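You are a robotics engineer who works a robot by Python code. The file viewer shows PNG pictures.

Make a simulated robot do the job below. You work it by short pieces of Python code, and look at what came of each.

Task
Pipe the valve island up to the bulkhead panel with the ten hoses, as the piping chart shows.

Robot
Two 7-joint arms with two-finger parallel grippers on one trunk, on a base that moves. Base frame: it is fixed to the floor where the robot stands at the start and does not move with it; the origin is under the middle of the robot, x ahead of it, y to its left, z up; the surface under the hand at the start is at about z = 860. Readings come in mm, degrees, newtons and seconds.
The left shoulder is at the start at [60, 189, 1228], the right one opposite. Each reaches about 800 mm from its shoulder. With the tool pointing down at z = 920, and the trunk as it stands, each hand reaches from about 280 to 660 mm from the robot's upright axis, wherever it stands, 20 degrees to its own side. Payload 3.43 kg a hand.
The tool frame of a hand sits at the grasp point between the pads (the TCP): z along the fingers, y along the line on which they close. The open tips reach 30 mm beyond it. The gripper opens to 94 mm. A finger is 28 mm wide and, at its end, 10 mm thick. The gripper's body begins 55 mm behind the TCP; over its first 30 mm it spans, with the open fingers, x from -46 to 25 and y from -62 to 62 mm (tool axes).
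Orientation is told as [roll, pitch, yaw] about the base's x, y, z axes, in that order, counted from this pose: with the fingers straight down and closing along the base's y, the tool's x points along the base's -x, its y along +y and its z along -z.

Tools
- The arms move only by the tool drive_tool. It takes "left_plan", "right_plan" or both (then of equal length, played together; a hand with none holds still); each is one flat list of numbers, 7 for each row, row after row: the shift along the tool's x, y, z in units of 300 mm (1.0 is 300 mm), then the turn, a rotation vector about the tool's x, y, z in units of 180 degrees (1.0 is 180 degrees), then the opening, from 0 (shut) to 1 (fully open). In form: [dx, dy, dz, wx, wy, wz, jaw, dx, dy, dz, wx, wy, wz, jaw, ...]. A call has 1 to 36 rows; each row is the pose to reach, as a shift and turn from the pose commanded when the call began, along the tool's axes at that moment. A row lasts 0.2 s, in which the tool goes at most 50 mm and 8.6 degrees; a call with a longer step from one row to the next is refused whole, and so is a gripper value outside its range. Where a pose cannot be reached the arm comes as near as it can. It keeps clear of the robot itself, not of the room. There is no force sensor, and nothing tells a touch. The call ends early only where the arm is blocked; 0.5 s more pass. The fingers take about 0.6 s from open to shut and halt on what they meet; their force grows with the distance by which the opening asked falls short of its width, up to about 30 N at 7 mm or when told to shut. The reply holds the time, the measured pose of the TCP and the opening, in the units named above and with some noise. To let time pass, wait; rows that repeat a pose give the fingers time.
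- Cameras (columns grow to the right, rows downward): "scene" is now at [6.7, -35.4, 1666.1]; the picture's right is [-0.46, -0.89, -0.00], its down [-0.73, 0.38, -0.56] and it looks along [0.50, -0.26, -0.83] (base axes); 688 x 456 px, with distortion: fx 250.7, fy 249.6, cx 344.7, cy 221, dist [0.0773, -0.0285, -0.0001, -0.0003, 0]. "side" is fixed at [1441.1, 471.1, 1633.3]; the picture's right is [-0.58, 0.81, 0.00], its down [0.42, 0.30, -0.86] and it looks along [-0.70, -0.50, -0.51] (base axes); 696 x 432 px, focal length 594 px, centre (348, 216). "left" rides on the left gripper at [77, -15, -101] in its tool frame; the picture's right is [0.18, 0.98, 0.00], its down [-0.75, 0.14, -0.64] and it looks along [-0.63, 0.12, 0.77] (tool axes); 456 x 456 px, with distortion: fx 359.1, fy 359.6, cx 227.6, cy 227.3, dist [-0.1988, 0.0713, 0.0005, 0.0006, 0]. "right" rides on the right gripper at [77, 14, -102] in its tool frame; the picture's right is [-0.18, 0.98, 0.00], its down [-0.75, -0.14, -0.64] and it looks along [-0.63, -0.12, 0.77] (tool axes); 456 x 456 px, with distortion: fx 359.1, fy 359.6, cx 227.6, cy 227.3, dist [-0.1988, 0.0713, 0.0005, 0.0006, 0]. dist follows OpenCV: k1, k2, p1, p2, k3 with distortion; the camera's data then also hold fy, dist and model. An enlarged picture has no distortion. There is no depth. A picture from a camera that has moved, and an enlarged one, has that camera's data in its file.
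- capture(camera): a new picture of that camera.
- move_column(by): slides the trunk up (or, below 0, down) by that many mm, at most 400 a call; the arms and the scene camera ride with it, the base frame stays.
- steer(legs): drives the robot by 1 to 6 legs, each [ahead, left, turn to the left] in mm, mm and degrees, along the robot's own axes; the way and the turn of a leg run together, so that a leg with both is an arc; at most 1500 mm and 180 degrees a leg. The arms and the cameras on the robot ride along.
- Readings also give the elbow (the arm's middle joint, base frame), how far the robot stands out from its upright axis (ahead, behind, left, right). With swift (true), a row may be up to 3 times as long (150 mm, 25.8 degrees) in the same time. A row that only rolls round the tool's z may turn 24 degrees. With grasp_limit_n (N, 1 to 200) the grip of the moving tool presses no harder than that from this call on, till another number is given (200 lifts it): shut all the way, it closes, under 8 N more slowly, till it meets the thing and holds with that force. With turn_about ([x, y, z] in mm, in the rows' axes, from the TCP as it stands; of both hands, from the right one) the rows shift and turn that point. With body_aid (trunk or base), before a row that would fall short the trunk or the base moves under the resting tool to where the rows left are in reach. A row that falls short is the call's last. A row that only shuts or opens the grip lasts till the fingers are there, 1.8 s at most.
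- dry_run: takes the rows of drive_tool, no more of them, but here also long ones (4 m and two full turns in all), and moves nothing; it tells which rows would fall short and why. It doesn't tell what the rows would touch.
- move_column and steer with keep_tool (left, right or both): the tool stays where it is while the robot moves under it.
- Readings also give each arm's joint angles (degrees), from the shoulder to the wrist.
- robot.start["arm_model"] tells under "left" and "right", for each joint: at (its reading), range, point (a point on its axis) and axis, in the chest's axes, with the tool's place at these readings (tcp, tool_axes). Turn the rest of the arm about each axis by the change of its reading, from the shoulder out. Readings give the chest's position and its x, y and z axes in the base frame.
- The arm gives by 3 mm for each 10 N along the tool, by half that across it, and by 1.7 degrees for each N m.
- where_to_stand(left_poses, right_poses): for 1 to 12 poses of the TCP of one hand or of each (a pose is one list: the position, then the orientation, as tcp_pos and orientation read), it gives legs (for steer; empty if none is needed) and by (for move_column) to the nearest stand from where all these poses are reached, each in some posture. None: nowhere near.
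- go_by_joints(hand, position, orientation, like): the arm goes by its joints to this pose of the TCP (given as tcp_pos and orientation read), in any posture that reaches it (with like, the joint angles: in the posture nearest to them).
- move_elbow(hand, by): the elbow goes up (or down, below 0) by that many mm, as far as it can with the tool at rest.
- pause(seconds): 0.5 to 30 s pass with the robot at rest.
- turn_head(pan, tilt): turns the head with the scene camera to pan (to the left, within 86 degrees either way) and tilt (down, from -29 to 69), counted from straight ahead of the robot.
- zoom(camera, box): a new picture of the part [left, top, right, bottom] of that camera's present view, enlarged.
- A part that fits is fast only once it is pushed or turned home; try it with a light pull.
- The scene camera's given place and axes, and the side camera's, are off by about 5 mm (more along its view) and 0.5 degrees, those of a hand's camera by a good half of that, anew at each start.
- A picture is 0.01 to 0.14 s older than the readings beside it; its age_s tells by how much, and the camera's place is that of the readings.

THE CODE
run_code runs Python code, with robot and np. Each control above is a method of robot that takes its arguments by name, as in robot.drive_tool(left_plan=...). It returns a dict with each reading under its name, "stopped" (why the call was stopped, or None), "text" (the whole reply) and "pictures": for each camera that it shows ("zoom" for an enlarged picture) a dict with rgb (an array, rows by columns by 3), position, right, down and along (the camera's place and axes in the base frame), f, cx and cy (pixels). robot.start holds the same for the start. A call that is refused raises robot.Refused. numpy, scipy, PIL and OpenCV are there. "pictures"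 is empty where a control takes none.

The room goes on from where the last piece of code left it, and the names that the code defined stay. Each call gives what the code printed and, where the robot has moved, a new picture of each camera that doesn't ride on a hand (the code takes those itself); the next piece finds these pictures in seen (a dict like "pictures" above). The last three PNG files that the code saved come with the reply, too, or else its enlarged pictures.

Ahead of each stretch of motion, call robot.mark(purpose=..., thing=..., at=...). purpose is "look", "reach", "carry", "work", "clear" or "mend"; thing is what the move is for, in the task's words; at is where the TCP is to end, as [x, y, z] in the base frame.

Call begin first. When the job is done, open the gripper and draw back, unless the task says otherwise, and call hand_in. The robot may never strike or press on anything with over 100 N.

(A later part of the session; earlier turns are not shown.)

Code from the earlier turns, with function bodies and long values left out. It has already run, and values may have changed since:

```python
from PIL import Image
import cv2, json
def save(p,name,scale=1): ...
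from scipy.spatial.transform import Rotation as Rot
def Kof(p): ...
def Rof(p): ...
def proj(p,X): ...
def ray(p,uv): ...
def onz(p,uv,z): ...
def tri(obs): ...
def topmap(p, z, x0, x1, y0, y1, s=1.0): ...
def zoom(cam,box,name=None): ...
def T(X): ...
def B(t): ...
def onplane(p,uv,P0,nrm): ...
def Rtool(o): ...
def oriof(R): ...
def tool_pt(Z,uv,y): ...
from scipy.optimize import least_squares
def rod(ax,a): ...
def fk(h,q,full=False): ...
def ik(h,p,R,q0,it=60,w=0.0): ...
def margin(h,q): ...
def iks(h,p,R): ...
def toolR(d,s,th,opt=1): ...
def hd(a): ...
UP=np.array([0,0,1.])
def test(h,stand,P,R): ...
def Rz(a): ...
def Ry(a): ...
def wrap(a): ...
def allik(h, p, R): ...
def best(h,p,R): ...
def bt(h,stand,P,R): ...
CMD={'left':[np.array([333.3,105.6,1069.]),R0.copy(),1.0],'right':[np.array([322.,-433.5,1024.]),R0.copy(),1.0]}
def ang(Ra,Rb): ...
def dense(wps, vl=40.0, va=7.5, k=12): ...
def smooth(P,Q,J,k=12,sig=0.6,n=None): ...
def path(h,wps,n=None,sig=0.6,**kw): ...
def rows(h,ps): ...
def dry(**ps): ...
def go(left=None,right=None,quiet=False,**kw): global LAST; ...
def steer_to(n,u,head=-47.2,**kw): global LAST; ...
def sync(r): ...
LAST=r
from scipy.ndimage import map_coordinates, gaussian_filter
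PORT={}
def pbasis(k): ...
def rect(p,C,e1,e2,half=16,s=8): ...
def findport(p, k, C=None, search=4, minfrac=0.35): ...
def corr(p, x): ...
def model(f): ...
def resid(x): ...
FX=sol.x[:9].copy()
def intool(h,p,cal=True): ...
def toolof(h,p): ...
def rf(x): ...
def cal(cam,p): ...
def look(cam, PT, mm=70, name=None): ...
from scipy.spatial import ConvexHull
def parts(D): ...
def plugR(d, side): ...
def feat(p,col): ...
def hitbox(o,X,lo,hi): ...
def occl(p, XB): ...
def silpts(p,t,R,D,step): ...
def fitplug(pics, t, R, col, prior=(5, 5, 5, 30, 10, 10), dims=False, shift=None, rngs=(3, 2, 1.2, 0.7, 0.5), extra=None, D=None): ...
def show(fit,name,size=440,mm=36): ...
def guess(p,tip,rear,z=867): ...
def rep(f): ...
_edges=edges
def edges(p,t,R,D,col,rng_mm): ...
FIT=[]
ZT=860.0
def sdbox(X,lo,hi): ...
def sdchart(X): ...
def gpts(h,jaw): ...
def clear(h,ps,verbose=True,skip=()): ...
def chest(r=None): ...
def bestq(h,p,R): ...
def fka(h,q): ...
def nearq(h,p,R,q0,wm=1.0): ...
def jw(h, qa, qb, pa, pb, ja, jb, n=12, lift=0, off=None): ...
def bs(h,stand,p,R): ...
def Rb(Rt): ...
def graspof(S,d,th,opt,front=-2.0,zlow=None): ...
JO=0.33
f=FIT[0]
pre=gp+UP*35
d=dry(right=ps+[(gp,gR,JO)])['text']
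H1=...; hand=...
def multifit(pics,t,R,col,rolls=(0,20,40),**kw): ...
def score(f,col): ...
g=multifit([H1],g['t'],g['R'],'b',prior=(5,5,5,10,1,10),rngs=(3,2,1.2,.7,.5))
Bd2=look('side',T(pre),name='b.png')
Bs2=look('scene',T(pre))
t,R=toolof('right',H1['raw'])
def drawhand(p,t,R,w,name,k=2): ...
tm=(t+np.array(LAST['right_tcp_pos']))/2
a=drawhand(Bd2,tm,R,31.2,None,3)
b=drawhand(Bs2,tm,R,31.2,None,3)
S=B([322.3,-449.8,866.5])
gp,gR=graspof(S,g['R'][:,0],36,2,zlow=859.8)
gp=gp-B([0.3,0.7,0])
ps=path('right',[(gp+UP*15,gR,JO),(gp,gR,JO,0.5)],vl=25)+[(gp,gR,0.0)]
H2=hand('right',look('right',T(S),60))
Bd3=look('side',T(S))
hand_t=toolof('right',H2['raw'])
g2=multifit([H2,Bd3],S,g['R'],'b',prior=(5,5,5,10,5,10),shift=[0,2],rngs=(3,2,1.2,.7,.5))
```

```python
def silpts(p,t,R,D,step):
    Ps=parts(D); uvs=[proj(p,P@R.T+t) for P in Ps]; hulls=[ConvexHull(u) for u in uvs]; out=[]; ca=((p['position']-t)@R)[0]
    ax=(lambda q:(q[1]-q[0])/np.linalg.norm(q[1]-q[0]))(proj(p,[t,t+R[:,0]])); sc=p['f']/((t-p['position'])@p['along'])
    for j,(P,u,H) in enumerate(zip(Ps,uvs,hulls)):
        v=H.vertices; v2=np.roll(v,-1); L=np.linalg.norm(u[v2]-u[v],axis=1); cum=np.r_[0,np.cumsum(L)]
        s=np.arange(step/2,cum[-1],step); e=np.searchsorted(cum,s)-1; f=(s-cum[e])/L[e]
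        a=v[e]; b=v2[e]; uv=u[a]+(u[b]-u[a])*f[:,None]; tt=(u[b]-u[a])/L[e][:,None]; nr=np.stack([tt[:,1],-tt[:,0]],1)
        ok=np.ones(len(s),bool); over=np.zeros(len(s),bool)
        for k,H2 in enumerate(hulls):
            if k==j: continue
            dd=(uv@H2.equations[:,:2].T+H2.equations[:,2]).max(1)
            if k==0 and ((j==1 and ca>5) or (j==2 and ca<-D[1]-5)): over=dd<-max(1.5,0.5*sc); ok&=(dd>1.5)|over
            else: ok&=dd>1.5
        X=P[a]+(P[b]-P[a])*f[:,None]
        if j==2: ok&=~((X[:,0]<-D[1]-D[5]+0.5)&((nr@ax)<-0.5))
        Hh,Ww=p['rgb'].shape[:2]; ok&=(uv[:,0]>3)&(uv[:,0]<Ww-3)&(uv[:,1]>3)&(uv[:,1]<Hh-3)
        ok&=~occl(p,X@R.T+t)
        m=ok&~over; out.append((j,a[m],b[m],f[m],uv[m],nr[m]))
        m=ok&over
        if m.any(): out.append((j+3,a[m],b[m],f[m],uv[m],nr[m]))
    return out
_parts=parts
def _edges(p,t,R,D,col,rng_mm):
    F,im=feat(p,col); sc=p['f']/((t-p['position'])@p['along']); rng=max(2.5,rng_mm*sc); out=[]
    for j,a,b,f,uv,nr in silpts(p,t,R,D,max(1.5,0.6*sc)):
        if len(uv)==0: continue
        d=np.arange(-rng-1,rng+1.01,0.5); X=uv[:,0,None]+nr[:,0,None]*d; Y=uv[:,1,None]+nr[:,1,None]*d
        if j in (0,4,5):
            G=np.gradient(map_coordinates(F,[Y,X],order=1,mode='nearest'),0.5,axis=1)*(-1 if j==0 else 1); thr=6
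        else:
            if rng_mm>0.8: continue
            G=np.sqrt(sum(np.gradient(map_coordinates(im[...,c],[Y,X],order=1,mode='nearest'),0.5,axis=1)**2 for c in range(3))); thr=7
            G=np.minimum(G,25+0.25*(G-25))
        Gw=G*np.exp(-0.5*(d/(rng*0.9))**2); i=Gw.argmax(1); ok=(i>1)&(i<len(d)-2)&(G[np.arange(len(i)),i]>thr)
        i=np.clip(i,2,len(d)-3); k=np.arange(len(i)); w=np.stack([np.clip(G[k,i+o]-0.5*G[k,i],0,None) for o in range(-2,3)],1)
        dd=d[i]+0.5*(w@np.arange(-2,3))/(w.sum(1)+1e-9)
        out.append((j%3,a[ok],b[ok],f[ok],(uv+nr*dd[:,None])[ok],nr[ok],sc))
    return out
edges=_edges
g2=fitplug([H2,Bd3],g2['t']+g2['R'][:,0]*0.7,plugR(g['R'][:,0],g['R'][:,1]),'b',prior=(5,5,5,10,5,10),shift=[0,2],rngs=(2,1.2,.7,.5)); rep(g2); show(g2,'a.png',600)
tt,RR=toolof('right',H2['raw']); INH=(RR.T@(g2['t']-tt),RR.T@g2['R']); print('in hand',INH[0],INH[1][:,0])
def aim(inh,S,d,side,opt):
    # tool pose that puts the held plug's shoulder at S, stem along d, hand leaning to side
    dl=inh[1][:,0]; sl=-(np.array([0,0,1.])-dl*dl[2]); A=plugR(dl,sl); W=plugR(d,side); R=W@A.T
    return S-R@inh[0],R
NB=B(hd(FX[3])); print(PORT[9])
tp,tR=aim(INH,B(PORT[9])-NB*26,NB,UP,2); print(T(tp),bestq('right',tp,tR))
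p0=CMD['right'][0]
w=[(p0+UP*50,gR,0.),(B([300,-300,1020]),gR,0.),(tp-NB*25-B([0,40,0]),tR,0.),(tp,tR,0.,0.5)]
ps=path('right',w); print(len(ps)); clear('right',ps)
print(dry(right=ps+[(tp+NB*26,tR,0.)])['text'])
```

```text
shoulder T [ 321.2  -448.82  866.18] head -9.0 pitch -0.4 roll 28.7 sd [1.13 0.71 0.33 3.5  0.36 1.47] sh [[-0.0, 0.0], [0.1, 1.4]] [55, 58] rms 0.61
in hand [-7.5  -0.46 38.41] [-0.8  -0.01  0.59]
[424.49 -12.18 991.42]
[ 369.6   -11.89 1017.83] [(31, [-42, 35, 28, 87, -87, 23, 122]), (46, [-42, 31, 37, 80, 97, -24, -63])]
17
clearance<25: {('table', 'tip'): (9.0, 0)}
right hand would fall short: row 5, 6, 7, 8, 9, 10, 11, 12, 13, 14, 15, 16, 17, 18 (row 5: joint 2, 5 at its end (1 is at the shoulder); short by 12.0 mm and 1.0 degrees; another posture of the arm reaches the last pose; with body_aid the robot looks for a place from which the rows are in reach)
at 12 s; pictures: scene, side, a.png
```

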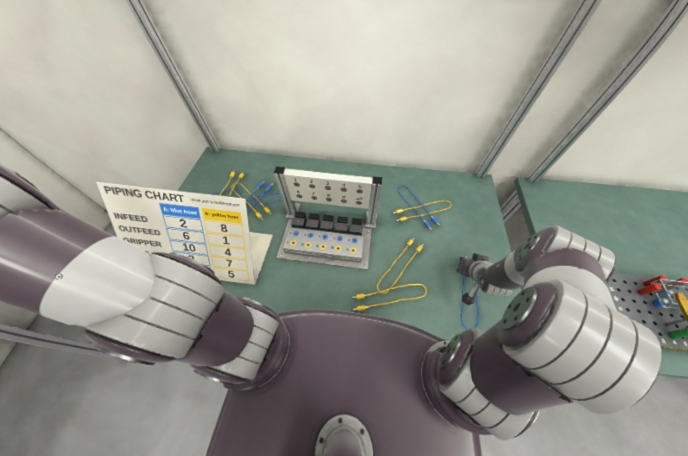

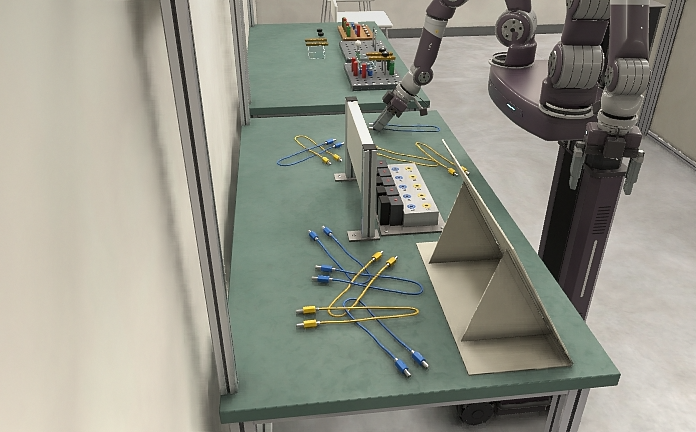

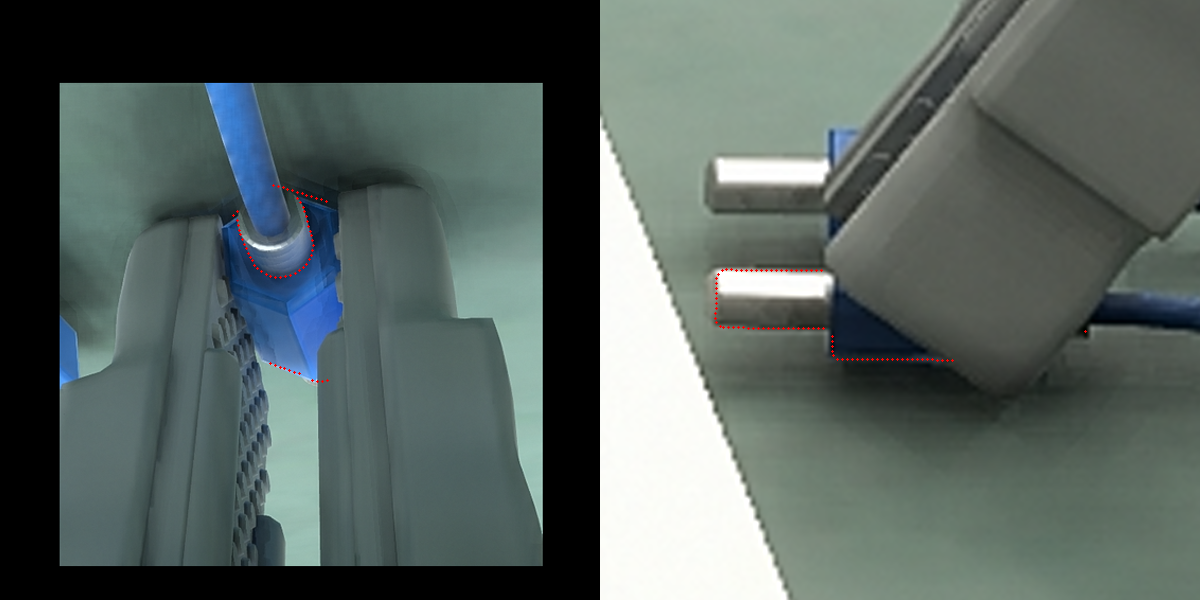

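```python
q0=np.array(LAST['right_joint angles']); pl_=p0+UP*45
qa,m=nearq('right',pl_,gR,q0,wm=0); print(qa,m)
via=tp-NB*30-B([0,30,0]); qb,m=nearq('right',via,tR,[-42,31,37,80,97,-24,-63]); print(qb,m)
w=jw('right',qa,qb,pl_,via,0,0); w[-1]=(via,tR,0.)
ps=path('right',[(pl_,gR,0.)]+w+[(tp,tR,0.,0.5)]); print(len(ps)); clear('right',ps); print(np.array([T(p[0]) for p in ps[::2]]).round().tolist())
print(dry(right=ps+[(tp+NB*26,tR,0.)])['text'])
```

```text
[  31.03    1.63   88.34   74.02  142.71   22.01 -163.49] 6.655579837086108
[-41.57  20.02  48.24  83.74  87.81 -23.31 -53.  ] 38.01693298559786
16
clearance<25: {('table', 'tip'): (10.2, 0)}
[[292.0, -446.0, 903.0], [305.0, -411.0, 937.0], [326.0, -334.0, 942.0], [339.0, -255.0, 953.0], [346.0, -182.0, 971.0], [347.0, -105.0, 995.0], [346.0, -39.0, 1016.0], [368.0, -14.0, 1018.0]]
every row is in reach
at 12 s; pictures: scene, side
```

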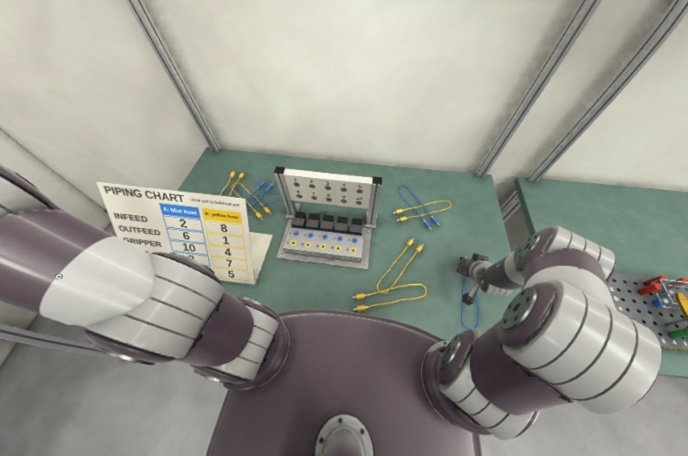

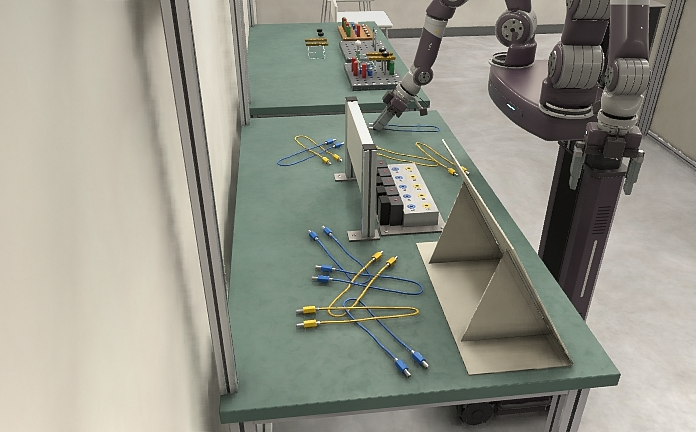

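```python
w=jw('right',qa,qb,pl_,via,0,0,lift=45); w[-1]=(via,tR,0.)
ps=path('right',[(pl_,gR,0.)]+w+[(tp,tR,0.,0.4)],vl=34); print(len(ps)); clear('right',ps)
d=dry(right=ps+[(tp+NB*26,tR,0.)])['text']; print(d)
if d.startswith('every'):
    robot.mark(purpose='carry',thing='blue hose end to bulkhead port 9',at=tp.tolist())
    go(right=ps)
    save(robot.capture(camera='right')['pictures']['right'],'a.png',1.5)
    look('side',PORT[9]-[30,0,0],name='b.png'); look('scene',PORT[9]-[30,0,0],name='c.png')
```

```text
19
clearance<25: {('table', 'tip'): (9.0, 0)}
every row is in reach
right T [ 368.77   -9.75 1019.  ] err(T) [-0.84  2.14  1.17] rot [ 0.08 -0.1   0.24] w 11.8 q [-42.1, 15.0, 71.0, 50.5, 119.9, -27.3, -88.0] t 17.0
at 18 s; pictures: scene, side, a.png, b.png, c.png
```

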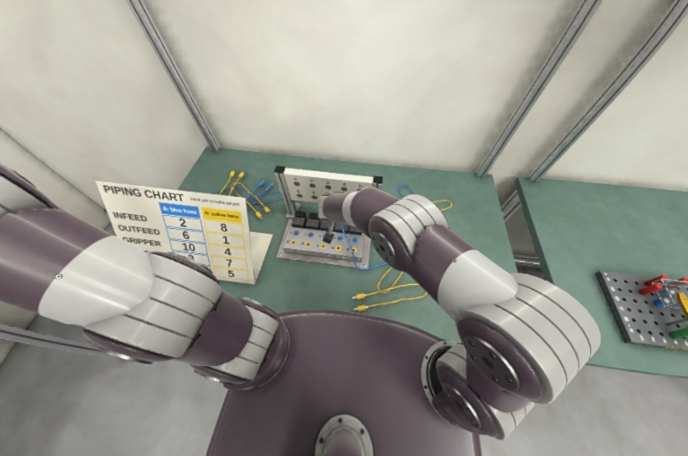

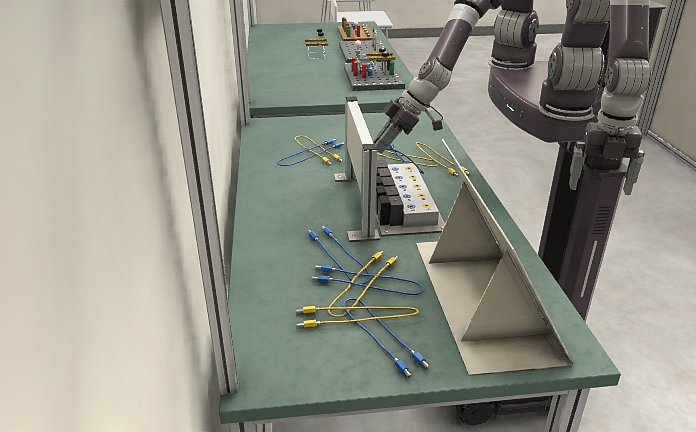

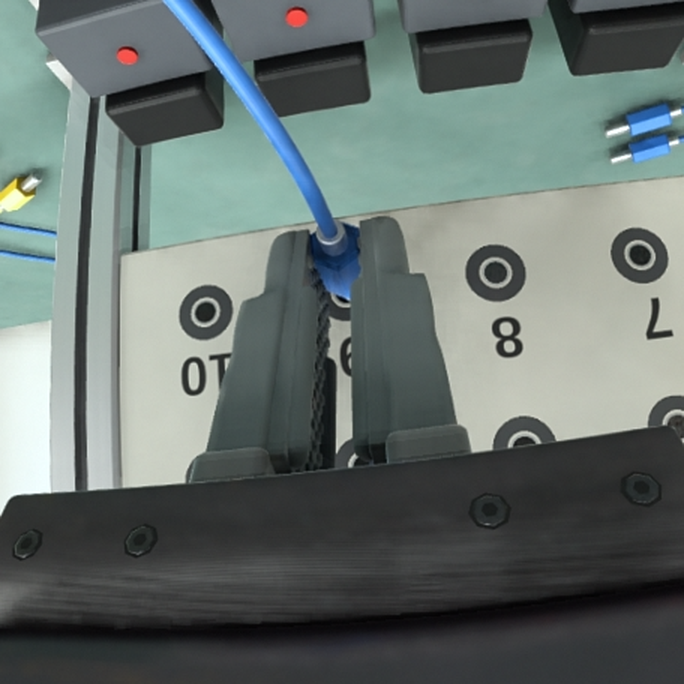

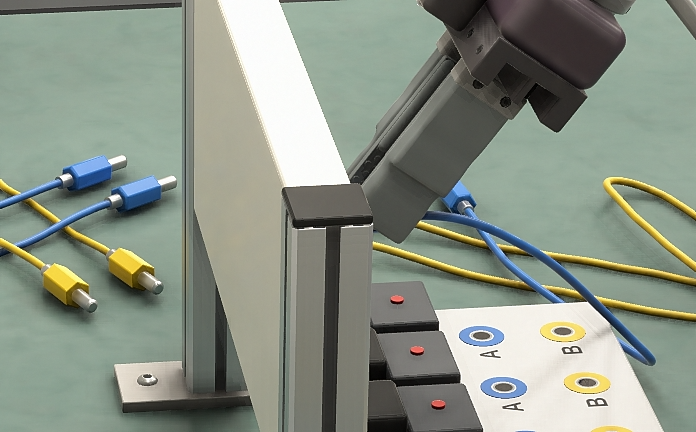

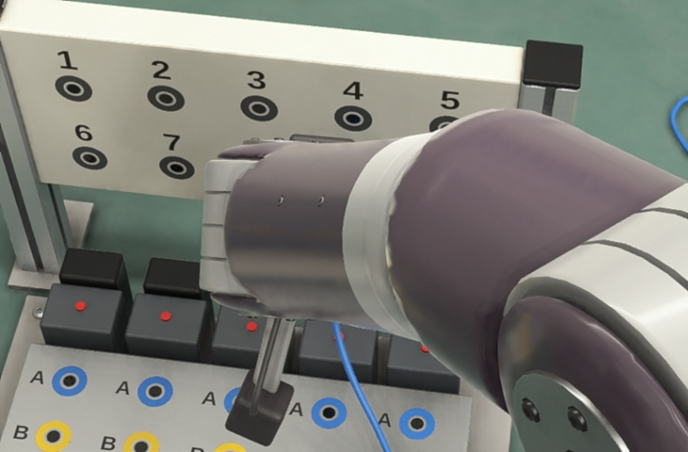

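```python
def hzoom(h,base,X,mm):
    c=cal(h,base); uv=proj(c,X)[0]; dist=(X-c['position'])@c['along']; hh=max(38,mm/2*base['f']/dist)
    u=np.clip(uv[0],hh,456-hh); v=np.clip(uv[1],hh,456-hh)
    p=zoom(h,[max(0,u-hh),max(0,v-hh),min(456,u+hh),min(456,v+hh)]); q=cal(h,p); q['raw']=p; q['cam']=h; return q
HOBS=[]; USED=set()
def locate(h,keys=None,verbose=True):
    # tool pose in the fixture's frame (base axes) from the ports that the hand camera sees
    base=robot.capture(camera=h)['pictures'][h]; c=cal(h,base); t0,Rt=toolof(h,base); c['hand']=(t0,Rt,LAST[h+'_width']); obs=[]
    for k in (keys or PORT):
        if k in USED: continue
        X=B(PORT[k]); v=X-c['position']; dist=v@c['along']
        nrm=UP if isinstance(k,str) else -NB
        if dist<40 or -v@nrm/np.linalg.norm(v)<0.2 or np.linalg.norm(v)/dist>1.32: continue
        uv=proj(c,X)[0]
        if min(uv)<6 or max(uv)>450: continue
        e1,e2=pbasis(k); ring=np.array([B(PORT[k]+8*(np.cos(a)*e1+np.sin(a)*e2)) for a in np.arange(8)*np.pi/4])
        if occl(c,ring).mean()>0.5: continue
        p=hzoom(h,base,X,40); f=findport(p,k,search=6,minfrac=0.3)
        if f: obs.append((k,p,f[0],f[2],f[1]))
    tm=(t0+np.array(LAST[h+'_tcp_pos']))/2; Rm=Rtool(LAST[h+'_orientation']); Rm=Rt@Rot.from_rotvec(Rot.from_matrix(Rt.T@Rm).as_rotvec()/2).as_matrix()
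    def un(x): return tm+x[:3],Rot.from_rotvec(np.radians(x[3:])).as_matrix()@Rm
    def rs(x):
        t,R=un(x); r=[]
        for k,p,uv,fr,_ in obs:
            X=R.T@(B(PORT[k])-t); q=intool(h,p); sc=p['f']/((X-q['position'])@q['along'])
            r+=list((proj(q,X)[0]-uv)/sc/(0.08/fr**2))
        return np.r_[r,x[:3]/2.5,x[3:]/0.25]
    s=least_squares(rs,np.zeros(6),loss='soft_l1'); t,R=un(s.x)
    HOBS.append(dict(h=h,t=tm,R=Rm,obs=[(k,{a:p[a] for a in ('f','cx','cy')},uv,fr) for k,p,uv,fr,_ in obs]))
    if verbose: print('ports',[(k,round(float(fr),1)) for k,p,uv,fr,_ in obs],'corr T',T(s.x[:3]),T(s.x[3:]),'res',np.round(s.fun[:-6],1).tolist())
    return t,R,base
def inhand(h,base,inh,col,name='a.png',prior=(1.5,0.7,1.5,8,1.5,1.0),others=(),tool=None,rolls=(0,)):
    t0,Rt=toolof(h,base); p=hzoom(h,base,t0+Rt@(inh[0]-6*inh[1][:,0]),56); q=intool(h,p); q['hand']=(np.zeros(3),np.eye(3),LAST[h+'_width'])
    pics=[q]
    for o in others:
        t,R=tool; o=dict(o); o['position']=R.T@(o['position']-t)
        for a in ('right','down','along'): o[a]=R.T@o[a]
        o['hand']=q['hand']; pics.append(o)
    # priors given as along, across fingers, third, roll, pitch, yaw: use a frame with y along the tool's y
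    A=plugR(inh[1][:,0],[0,1,0]); pr=np.array(prior,float)
    def extra(t,R):
        return np.r_[A.T@(t-inh[0])/pr[:3],np.degrees(A[:,2]@R[:,0])/pr[4],np.degrees(R[1,0])/pr[5]]
    f=multifit(pics,inh[0],inh[1],col,rolls=rolls,prior=(20,20,20,pr[3],30,30),shift=[0]+[1.0]*len(others),rngs=(2,1.2,.7,.5,.5),extra=extra)
    d=f['R'][:,0]; print('in hand',f['t'],'theta %.1f yaw %.1f'%(np.degrees(np.arcsin(d[2])),np.degrees(d[1])),'tip',f['t']+14*d,'sd',f['sd'],f['n'],'rms %.2f'%f['rms'],np.round(f['sh'][1:],1).tolist())
    if name: show(f,name,520,30)
    return (f['t'],f['R'])
def pdir(k): return -UP if isinstance(k,str) else NB
def offs(k,t,R,inh):
    S=t+R@inh[0]; d=R@inh[1][:,0]; tip=S+14.1*d; e=tip-B(PORT[k]); a=pdir(k)
    print('tip - port (T)',T(e),'gap of shoulder %.2f'%(-(S-B(PORT[k]))@a),'tilt',np.degrees(T(d-a)))
    return e,d
t,R,base=locate('right'); INH2=inhand('right',base,INH,'b'); print(INH[0],np.degrees(np.arcsin(INH[1][2,0])))
offs(9,t,R,INH); offs(9,t,R,INH2)
```

```text
ports [(7, 1.0), (3, 0.5), (8, 1.0), (9, 0.3), (10, 1.0)] corr T [-2.07  1.22  3.51] [ 0.03 -0.03 -0.11] res [-0.1, 0.1, 0.4, -0.2, 0.2, -0.0, -0.1, 0.3, -0.1, -0.0]
in hand [-7.8  -0.42 38.36] theta 35.7 yaw -0.3 tip [-19.17  -0.49  46.54] sd [1.14 0.47 0.32 4.17 0.39 0.87] [46] rms 0.64 []
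[-7.5  -0.46 38.41] 36.50743017375993
tip - port (T) [-14.45   3.11   4.66] gap of shoulder 28.55 tilt [-0.    0.07  0.17]
tip - port (T) [-14.23   3.26   5.06] gap of shoulder 28.33 tilt [-0.01  0.56  0.93]
at 18 s; pictures: a.png
```

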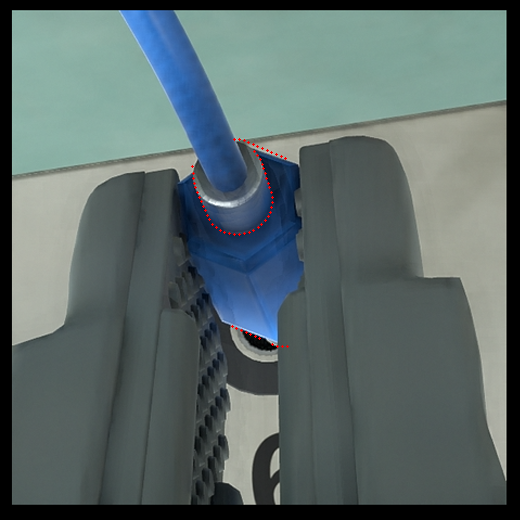

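```python
def mix(a,b,w=0.5):
    return (a[0]*(1-w)+b[0]*w, a[1]@Rot.from_rotvec(w*Rot.from_matrix(a[1].T@b[1]).as_rotvec()).as_matrix())
def corrected(h,k,t,R,inh,gap,rot=True):
    # commanded pose that puts the shoulder 'gap' before the port, on its axis
    a=pdir(k); d=R@inh[1][:,0]; dR=Rot.from_rotvec(np.cross(d,a) if rot else np.zeros(3)).as_matrix()
    R2=dR@R; t2=B(PORT[k])-a*(gap-14.1)-R2@(inh[0]+14.1*inh[1][:,0])
    return CMD[h][0]+(t2-t),dR@CMD[h][1]
INH=mix(INH,INH2)
cp,cR=corrected('right',9,t,R,INH,17.0)
robot.mark(purpose='carry',thing='blue hose end to bulkhead port 9',at=cp.tolist())
go(right=path('right',[(cp,cR,0.)],vl=8))
t,R,base=locate('right'); INH2=inhand('right',base,INH,'b'); offs(9,t,R,INH); offs(9,t,R,INH2)
```

```text
right T [ 379.89  -13.92 1014.7 ] err(T) [-1.4   0.91  1.32] rot [-0.09 -0.04  0.15] w 11.8 q [-40.7, 18.2, 68.1, 50.0, 121.4, -27.0, -90.3] t 18.8
ports [(7, 0.9), (8, 1.0), (10, 1.0)] corr T [-0.74  1.39  2.85] [ 0.02 -0.01 -0.16] res [-0.3, -0.0, 0.4, 0.1, -0.1, -0.0]
in hand [-7.86 -0.3  38.37] theta 35.6 yaw -0.0 tip [-19.25  -0.3   46.52] sd [1.14 0.47 0.31 4.27 0.35 0.84] [47] rms 0.63 []
tip - port (T) [-2.57 -0.55 -0.04] gap of shoulder 16.67 tilt [-0.   -0.11 -0.05]
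tip - port (T) [-2.41 -0.29  0.22] gap of shoulder 16.51 tilt [-0.    0.39  0.49]
at 19 s; pictures: scene, side, a.png
```

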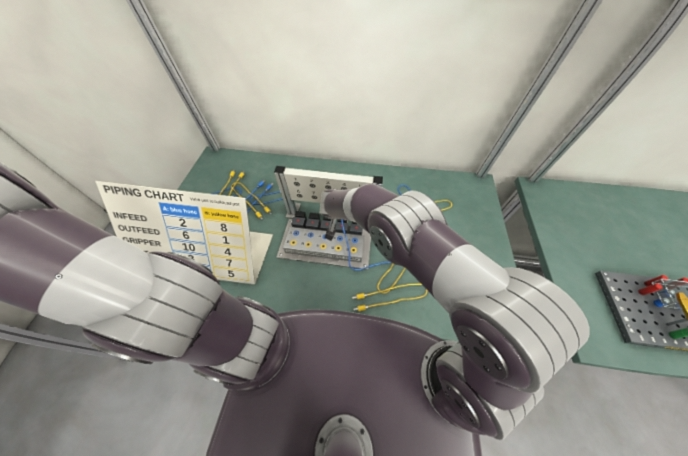

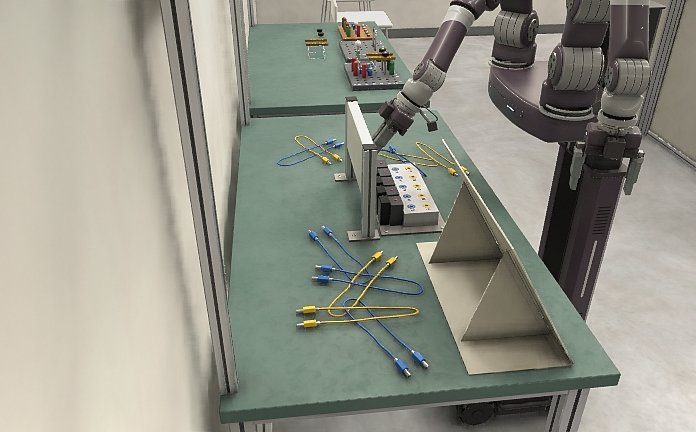

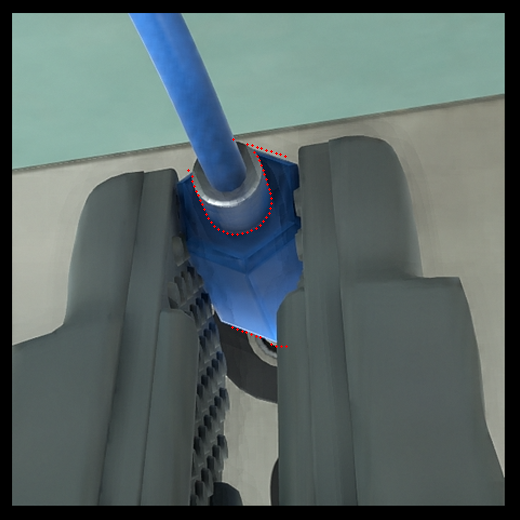

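```python
INH=mix(INH,INH2)
cp,cR=corrected('right',9,t,R,INH,2.0,rot=False); c1,_=corrected('right',9,t,R,INH,15.5,rot=False)
robot.mark(purpose='work',thing='push blue hose into bulkhead port 9',at=cp.tolist())
go(right=[(c1,cR,0.)]+[(c1+(cp-c1)*s,cR,0.) for s in (0.15,0.35,0.6,0.85,1)])
t,R,base=locate('right'); INH2=inhand('right',base,INH,'b'); offs(9,t,R,INH); offs(9,t,R,INH2)
```

```text
right T [ 391.83  -13.39 1015.3 ] err(T) [-4.05  1.01  2.01] rot [-0.17  0.25 -0.21] w 11.8 q [-39.6, 21.5, 64.7, 49.5, 123.1, -26.8, -92.9] t 20.3
ports [(8, 1.0), (10, 1.0)] corr T [-1.17  1.85  3.2 ] [ 0.08 -0.01 -0.02] res [0.0, 0.1, -0.0, -0.0]
in hand [-7.86 -0.29 38.34] theta 35.5 yaw -0.0 tip [-19.25  -0.29  46.48] sd [1.16 0.49 0.32 4.33 0.4  0.87] [47] rms 0.66 []
tip - port (T) [ 8.49 -0.32 -0.05] gap of shoulder 5.61 tilt [-0.    0.07 -0.05]
tip - port (T) [ 8.54 -0.17  0.12] gap of shoulder 5.56 tilt [-0.    0.34  0.27]
at 20 s; pictures: scene, side, a.png
```

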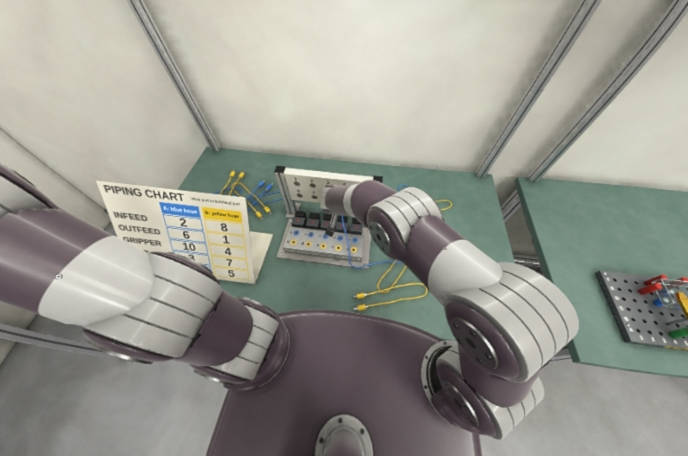

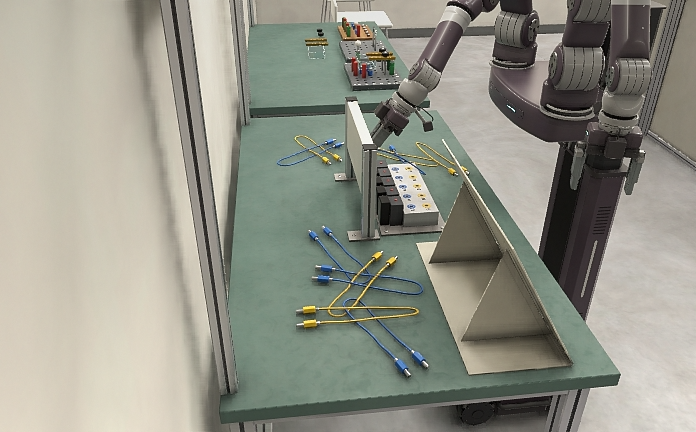

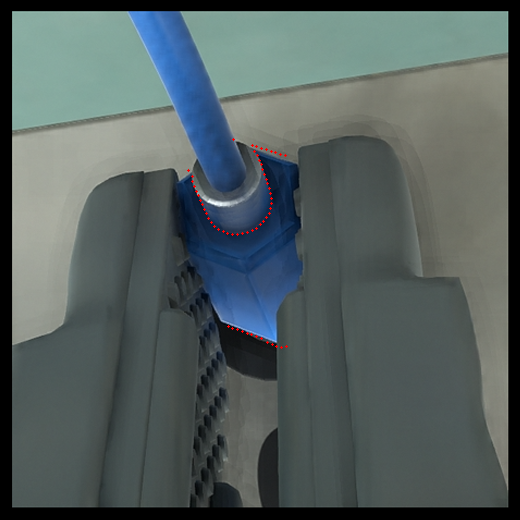

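```python
cp=CMD['right'][0]+NB*4
robot.mark(purpose='work',thing='push blue hose into bulkhead port 9',at=cp.tolist())
go(right=[(cp-NB*2,cR,0.),(cp,cR,0.)])
t,R,base=locate('right'); INH2=inhand('right',base,INH,'b'); offs(9,t,R,INH); offs(9,t,R,INH2)
```

```text
right T [ 395.09  -13.55 1015.  ] err(T) [-4.79  0.85  1.71] rot [-0.17  0.25 -0.01] w 11.8 q [-39.2, 22.3, 63.6, 49.6, 123.8, -26.6, -93.9] t 21.1
ports [(8, 1.0), (9, 0.4), (10, 1.0)] corr T [-1.14  1.16  2.78] [ 0.09 -0.01 -0.06] res [-0.0, 0.0, 3.9, 0.5, -0.1, -0.1]
in hand [-8.15 -0.34 38.63] theta 35.3 yaw 0.0 tip [-19.57  -0.34  46.73] sd [1.12 0.48 0.3  3.94 0.41 0.89] [49] rms 0.70 []
tip - port (T) [12.22 -0.28 -0.05] gap of shoulder 1.88 tilt [-0.    0.16 -0.08]
tip - port (T) [12.68 -0.18  0.11] gap of shoulder 1.42 tilt [-0.    0.44  0.45]
at 21 s; pictures: scene, side, a.png
```

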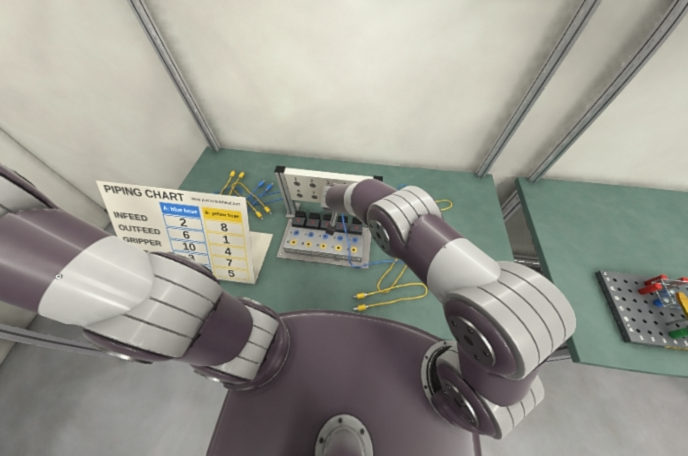

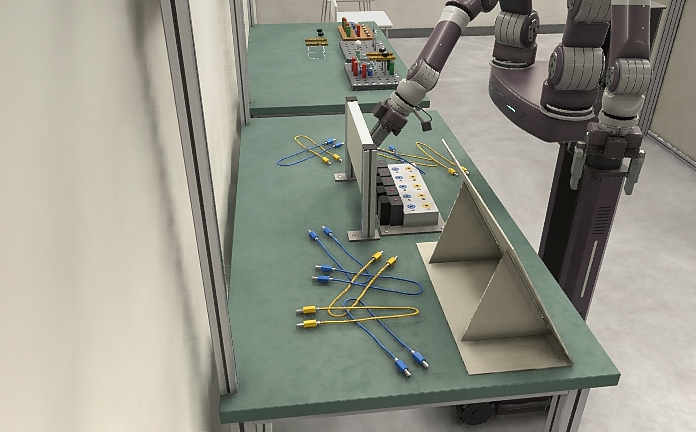

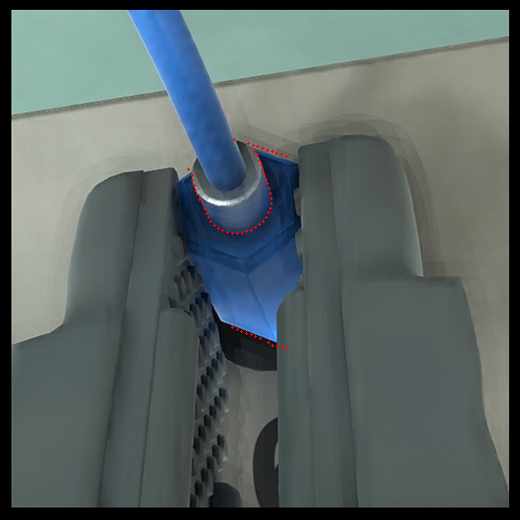

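```python
cp=CMD['right'][0]+NB*4
robot.mark(purpose='work',thing='push blue hose into bulkhead port 9',at=cp.tolist())
go(right=[(cp-NB*2,cR,0.),(cp,cR,0.)])
t,R,base=locate('right',keys=[7,8,10]); INH2=inhand('right',base,INH,'b'); offs(9,t,R,INH); offs(9,t,R,INH2)
```

```text
right T [ 395.37  -13.4  1015.1 ] err(T) [-8.51  1.    1.81] rot [-0.18  0.35 -0.01] w 11.8 q [-39.1, 22.8, 63.0, 49.7, 124.3, -26.6, -94.4] t 21.8
ports [(8, 1.0), (10, 1.0)] corr T [-1.24  1.35  2.52] [ 0.09 -0.01 -0.03] res [0.0, 0.1, -0.0, -0.0]
in hand [-8.15 -0.34 38.65] theta 35.3 yaw -0.0 tip [-19.57  -0.34  46.74] sd [1.12 0.48 0.31 4.   0.41 0.89] [49] rms 0.70 []
tip - port (T) [12.53 -0.31 -0.07] gap of shoulder 1.57 tilt [-0.    0.1  -0.22]
tip - port (T) [13.01 -0.21  0.07] gap of shoulder 1.09 tilt [-0.    0.37  0.3 ]
at 22 s; pictures: scene, side, a.png
```

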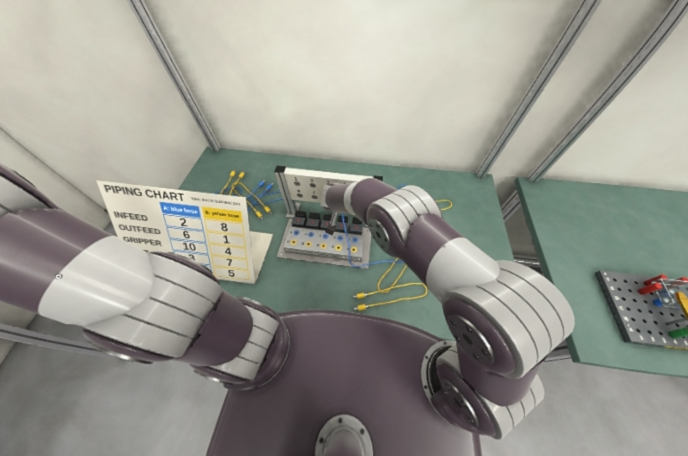

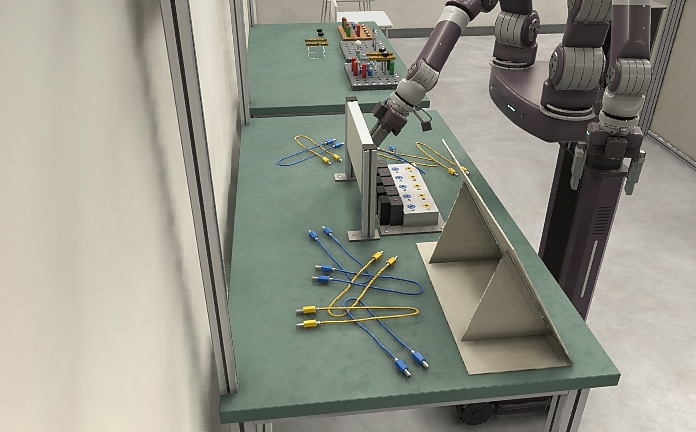

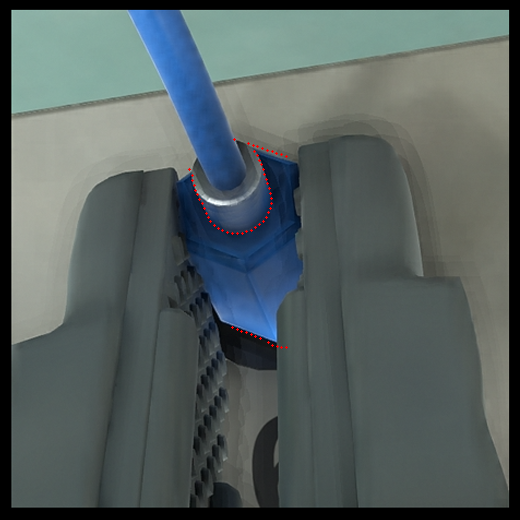

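```python
home=t.copy(); c0=CMD['right'][0]-NB*7.5
cp=c0-NB*4.3
robot.mark(purpose='work',thing='light pull on blue hose in port 9',at=cp.tolist())
go(right=[(c0,cR,0.),(c0-NB*2.5,cR,0.),(cp,cR,0.)])
t,R,base=locate('right',keys=[7,8,10]); INH3=inhand('right',base,INH,'b'); offs(9,t,R,INH3); print(T(t-home))
```

```text
right T [ 395.02  -13.48 1014.6 ] err(T) [2.94 0.92 1.31] rot [-0.08 -0.34 -0.05] w 11.8 q [-39.7, 20.7, 66.9, 47.4, 122.9, -27.2, -92.8] t 22.7
ports [(8, 1.0), (10, 1.0)] corr T [-0.88  1.13  2.91] [ 0.09 -0.01 -0.03] res [0.0, 0.1, -0.0, -0.0]
in hand [-8.02 -0.32 38.46] theta 35.4 yaw 0.0 tip [-19.43  -0.32  46.56] sd [1.14 0.48 0.31 4.31 0.39 0.89] [48] rms 0.68 []
tip - port (T) [12.77 -0.17  0.2 ] gap of shoulder 1.33 tilt [-0.01  0.4   1.02]
[-0.36 -0.03 -0.51]
at 23 s; pictures: scene, side, a.png
```

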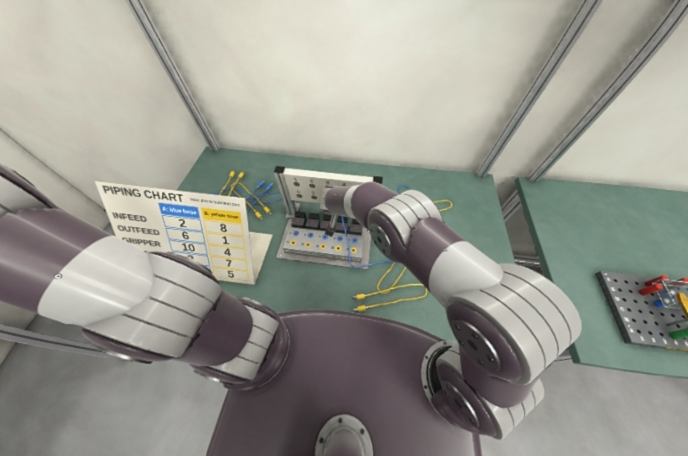

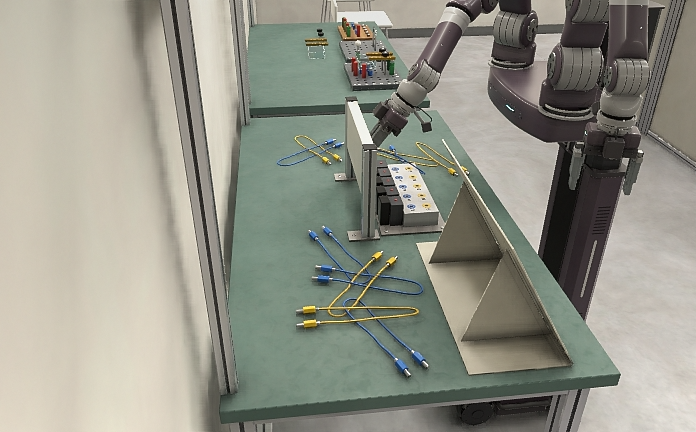

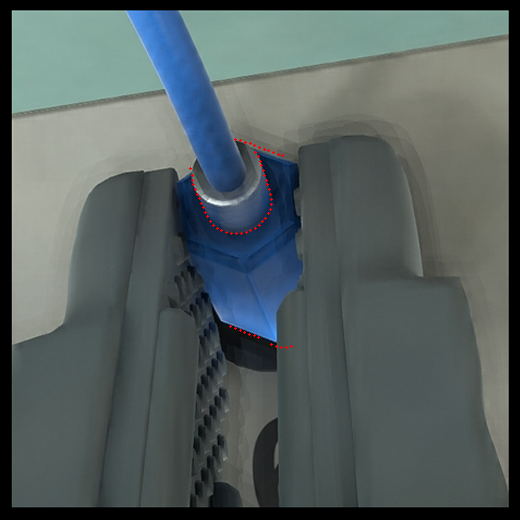

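```python
USED.add(9)
Pd=look('side',[300,-290,868],name='a.png'); Ps=look('scene',[280,-250,868],330,name='b.png')
```

```text
at 23 s; pictures: a.png, b.png
```

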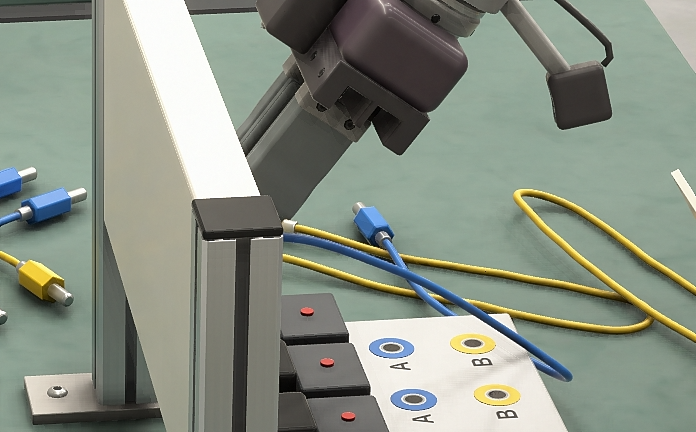

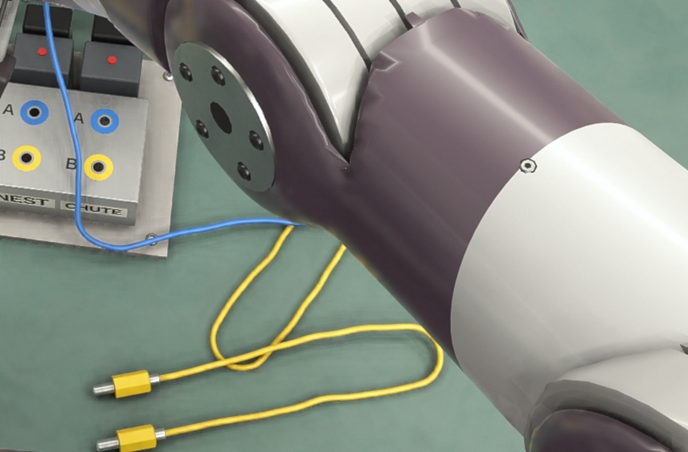

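```python
t_,R_=guess(Pd,(357,205),(386,241),z=868)
f=multifit([Pd],t_,R_,'b',prior=(5,5,0.7,30,3,15),rngs=(4,3,2,1.2,.7,.5)); rep(f); show(f,'a.png')
for th in (40,48):
  for opt in (1,2):
    gp,gR=graspof(f['t'],f['R'][:,0],th,opt); print(th,opt,'pick',bestq('right',gp,gR))
    for la in (180,-155,-135):
        vR=Rb(toolR(-UP,hd(la),th,opt)); print('     A4',la,bestq('right',B(PORT['A4'])+UP*20-30*vR[:,2],vR))
```

```text
shoulder T [ 290.48 -290.47  867.96] head -82.4 pitch -0.4 roll -5.8 sd [2.   1.   0.63 2.66 0.66 0.69] sh [[0.0, -0.0]] [97] rms 0.71
40 1 pick [(12, [-26, 63, 9, 102, -65, 42, -8]), (19, [-26, 31, 76, 49, 129, -52, 151])]
     A4 180 [(10, [-48, 15, 81, 68, -119, 41, 162]), (48, [-48, 37, 42, 98, 49, -49, -2])]
     A4 -155 [(-3, [-34, 2, 96, 66, -168, 34, 176]), (43, [-34, 33, 47, 103, 9, -54, 1])]
     A4 -135 [(1, [-21, 5, 93, 66, 148, 36, -169]), (46, [-21, 33, 48, 101, -23, -52, -1])]
40 2 pick [(8, [-26, 43, 48, 75, -58, 46, 161]), (43, [-26, 47, 41, 80, 120, -45, -16])]
     A4 180 [(13, [-48, 15, 81, 68, -119, 41, -18]), (10, [-48, 15, 81, 68, 61, -41, 162])]
     A4 -155 [(-3, [-34, 2, 96, 66, -168, 34, -4]), (-3, [-34, 2, 96, 66, 12, -34, 176])]
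     A4 -135 [(12, [-21, 13, 80, 77, 151, 41, 6]), (1, [-21, 5, 93, 66, -32, -36, -169])]
48 1 pick [(4, [-29, 69, 4, 100, -64, 50, -7]), (17, [-29, 38, 74, 44, 127, -60, 154])]
     A4 180 [(16, [-45, 13, 78, 69, -112, 31, 152]), (49, [-45, 32, 45, 95, 52, -37, -9])]
     A4 -155 [(0, [-33, 0, 95, 64, -164, 20, 171]), (44, [-33, 27, 51, 99, 9, -38, -1])]
     A4 -135 [(7, [-23, 7, 83, 71, 145, 26, -165]), (47, [-23, 30, 46, 100, -24, -38, 2])]
48 2 pick [(2, [-29, 56, 31, 83, -61, 52, 168]), (43, [-29, 52, 39, 77, 121, -53, -14])]
     A4 180 [(22, [-45, 18, 68, 77, -118, 32, -21]), (16, [-45, 13, 78, 69, 68, -31, 152])]
     A4 -155 [(0, [-33, 0, 95, 64, -164, 20, -9]), (0, [-33, 0, 95, 64, 16, -20, 171])]
     A4 -135 [(16, [-23, 10, 79, 75, 147, 28, 13]), (7, [-23, 7, 83, 71, -35, -26, -165])]
at 23 s; pictures: a.png
```

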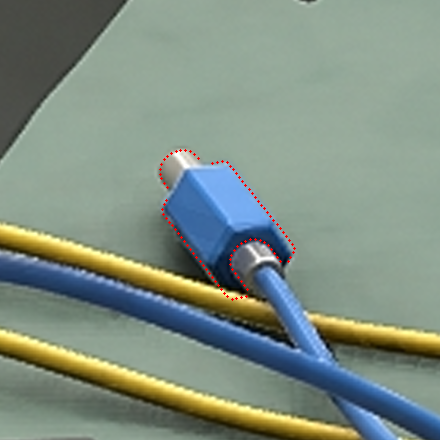

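```python
def jpath(h,pa,Ra,qa,pb,Rb_,qb,ja,jb,lift=0,off=None,n=14):
    w=jw(h,qa,qb,pa,pb,ja,jb,n=n,lift=lift,off=off); w[-1]=(pb,Rb_,jb); return w
def cands(h,p,R):
    return [np.array(q,float) for m,q in sorted(bestq(h,p,R),key=lambda x:-x[0]) if m>2]
def drytext(h,ps):
    # long plans are thinned to 36 rows for the test only
    if len(ps)>36: ps=[ps[i] for i in np.unique(np.round(np.linspace(0,len(ps)-1,36)).astype(int))]
    return dry(**{h:ps})['text']
def run(h,ps,quiet=False):
    n=int(np.ceil(len(ps)/36)); k=int(np.ceil(len(ps)/n))
    for i in range(0,len(ps),k):
        r=go(quiet=quiet,**{h:ps[i:i+k]})
        if r['stopped']: break
    return r
h='right'; F2=f
gp,gR=graspof(f['t'],f['R'][:,0],44,1,front=-3); pre=gp+UP*40
cN=c0.copy(); cRn=CMD[h][1]
rel=[(cN,cRn,0.),(cN,cRn,0.3)]
pa=cN-cRn[:,2]*60+UP*10; qa,m=nearq(h,pa,cRn,LAST[h+'_joint angles'],wm=0); print(qa,m)
OPT=[]
for qb in cands(h,pre+UP*40,gR):
    w=[(pa,cRn,0.3)]+jpath(h,pa,cRn,qa,pre+UP*40,gR,qb,0.3,JO,lift=40)+[(pre,gR,JO,0.7)]
    ps=rel+smooth(*dense([rel[-1]]+w)); print(qb,len(ps)); clear(h,ps); print(np.array([T(p[0]) for p in ps[::3]]).round().tolist())
    print(drytext(h,ps+[(gp,gR,JO)])); OPT.append(ps)
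w=[(pa,cRn,0.3),(pre+UP*80,gR,JO),(pre,gR,JO,0.7)]
ps=rel+smooth(*dense([rel[-1]]+w)); print(len(ps)); clear(h,ps); print(drytext(h,ps+[(gp,gR,JO)])); OPT.append(ps)
```

```text
[-42.33   7.72  66.61  57.67 128.14 -30.44 -96.48] 25.722064465748552
[-28.  20.  70.  62. 130. -59. 149.] 42
clearance<25: {('panel', 'tip'): (-0.8, 1), ('panel', 'body'): (16.5, 1)}
[[396.0, -14.0, 1013.0], [375.0, -15.0, 1049.0], [361.0, -31.0, 1069.0], [359.0, -54.0, 1066.0], [356.0, -76.0, 1063.0], [352.0, -98.0, 1059.0], [347.0, -121.0, 1052.0], [341.0, -143.0, 1045.0], [333.0, -164.0, 1035.0], [325.0, -185.0, 1023.0], [316.0, -205.0, 1011.0], [306.0, -225.0, 997.0], [295.0, -243.0, 982.0], [286.0, -257.0, 953.0]]
right hand would fall short: row 25, 26, 27, 28, 29, 30, 31, 32, 33, 34, 35, 36 (row 25: joint 7 at its end (1 is at the shoulder); short by 2.0 mm and 107.0 degrees; another posture of the arm reaches the last pose; with body_aid the robot looks for a place from which the rows are in reach)
[-28.  53.   5. 110. -59.  49. -15.] 27
clearance<25: {('panel', 'tip'): (-0.8, 1), ('panel', 'body'): (15.9, 7)}
[[396.0, -14.0, 1013.0], [377.0, -14.0, 1046.0], [386.0, 5.0, 1087.0], [373.0, 25.0, 1074.0], [331.0, 8.0, 1036.0], [287.0, -46.0, 999.0], [262.0, -124.0, 974.0], [266.0, -207.0, 968.0], [286.0, -257.0, 951.0]]
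every row is in reach
25
clearance<25: {('panel', 'tip'): (-0.8, 1), ('panel', 'body'): (16.5, 1)}
right hand would fall short: row 14, 15, 16, 17, 18, 19, 20, 21, 22, 23, 24, 25, 26 (row 14: joint 7 at its end (1 is at the shoulder); short by 6.0 mm and 3.0 degrees; another posture of the arm reaches the last pose; with body_aid the robot looks for a place from which the rows are in reach)
at 23 s; pictures: scene, side
```

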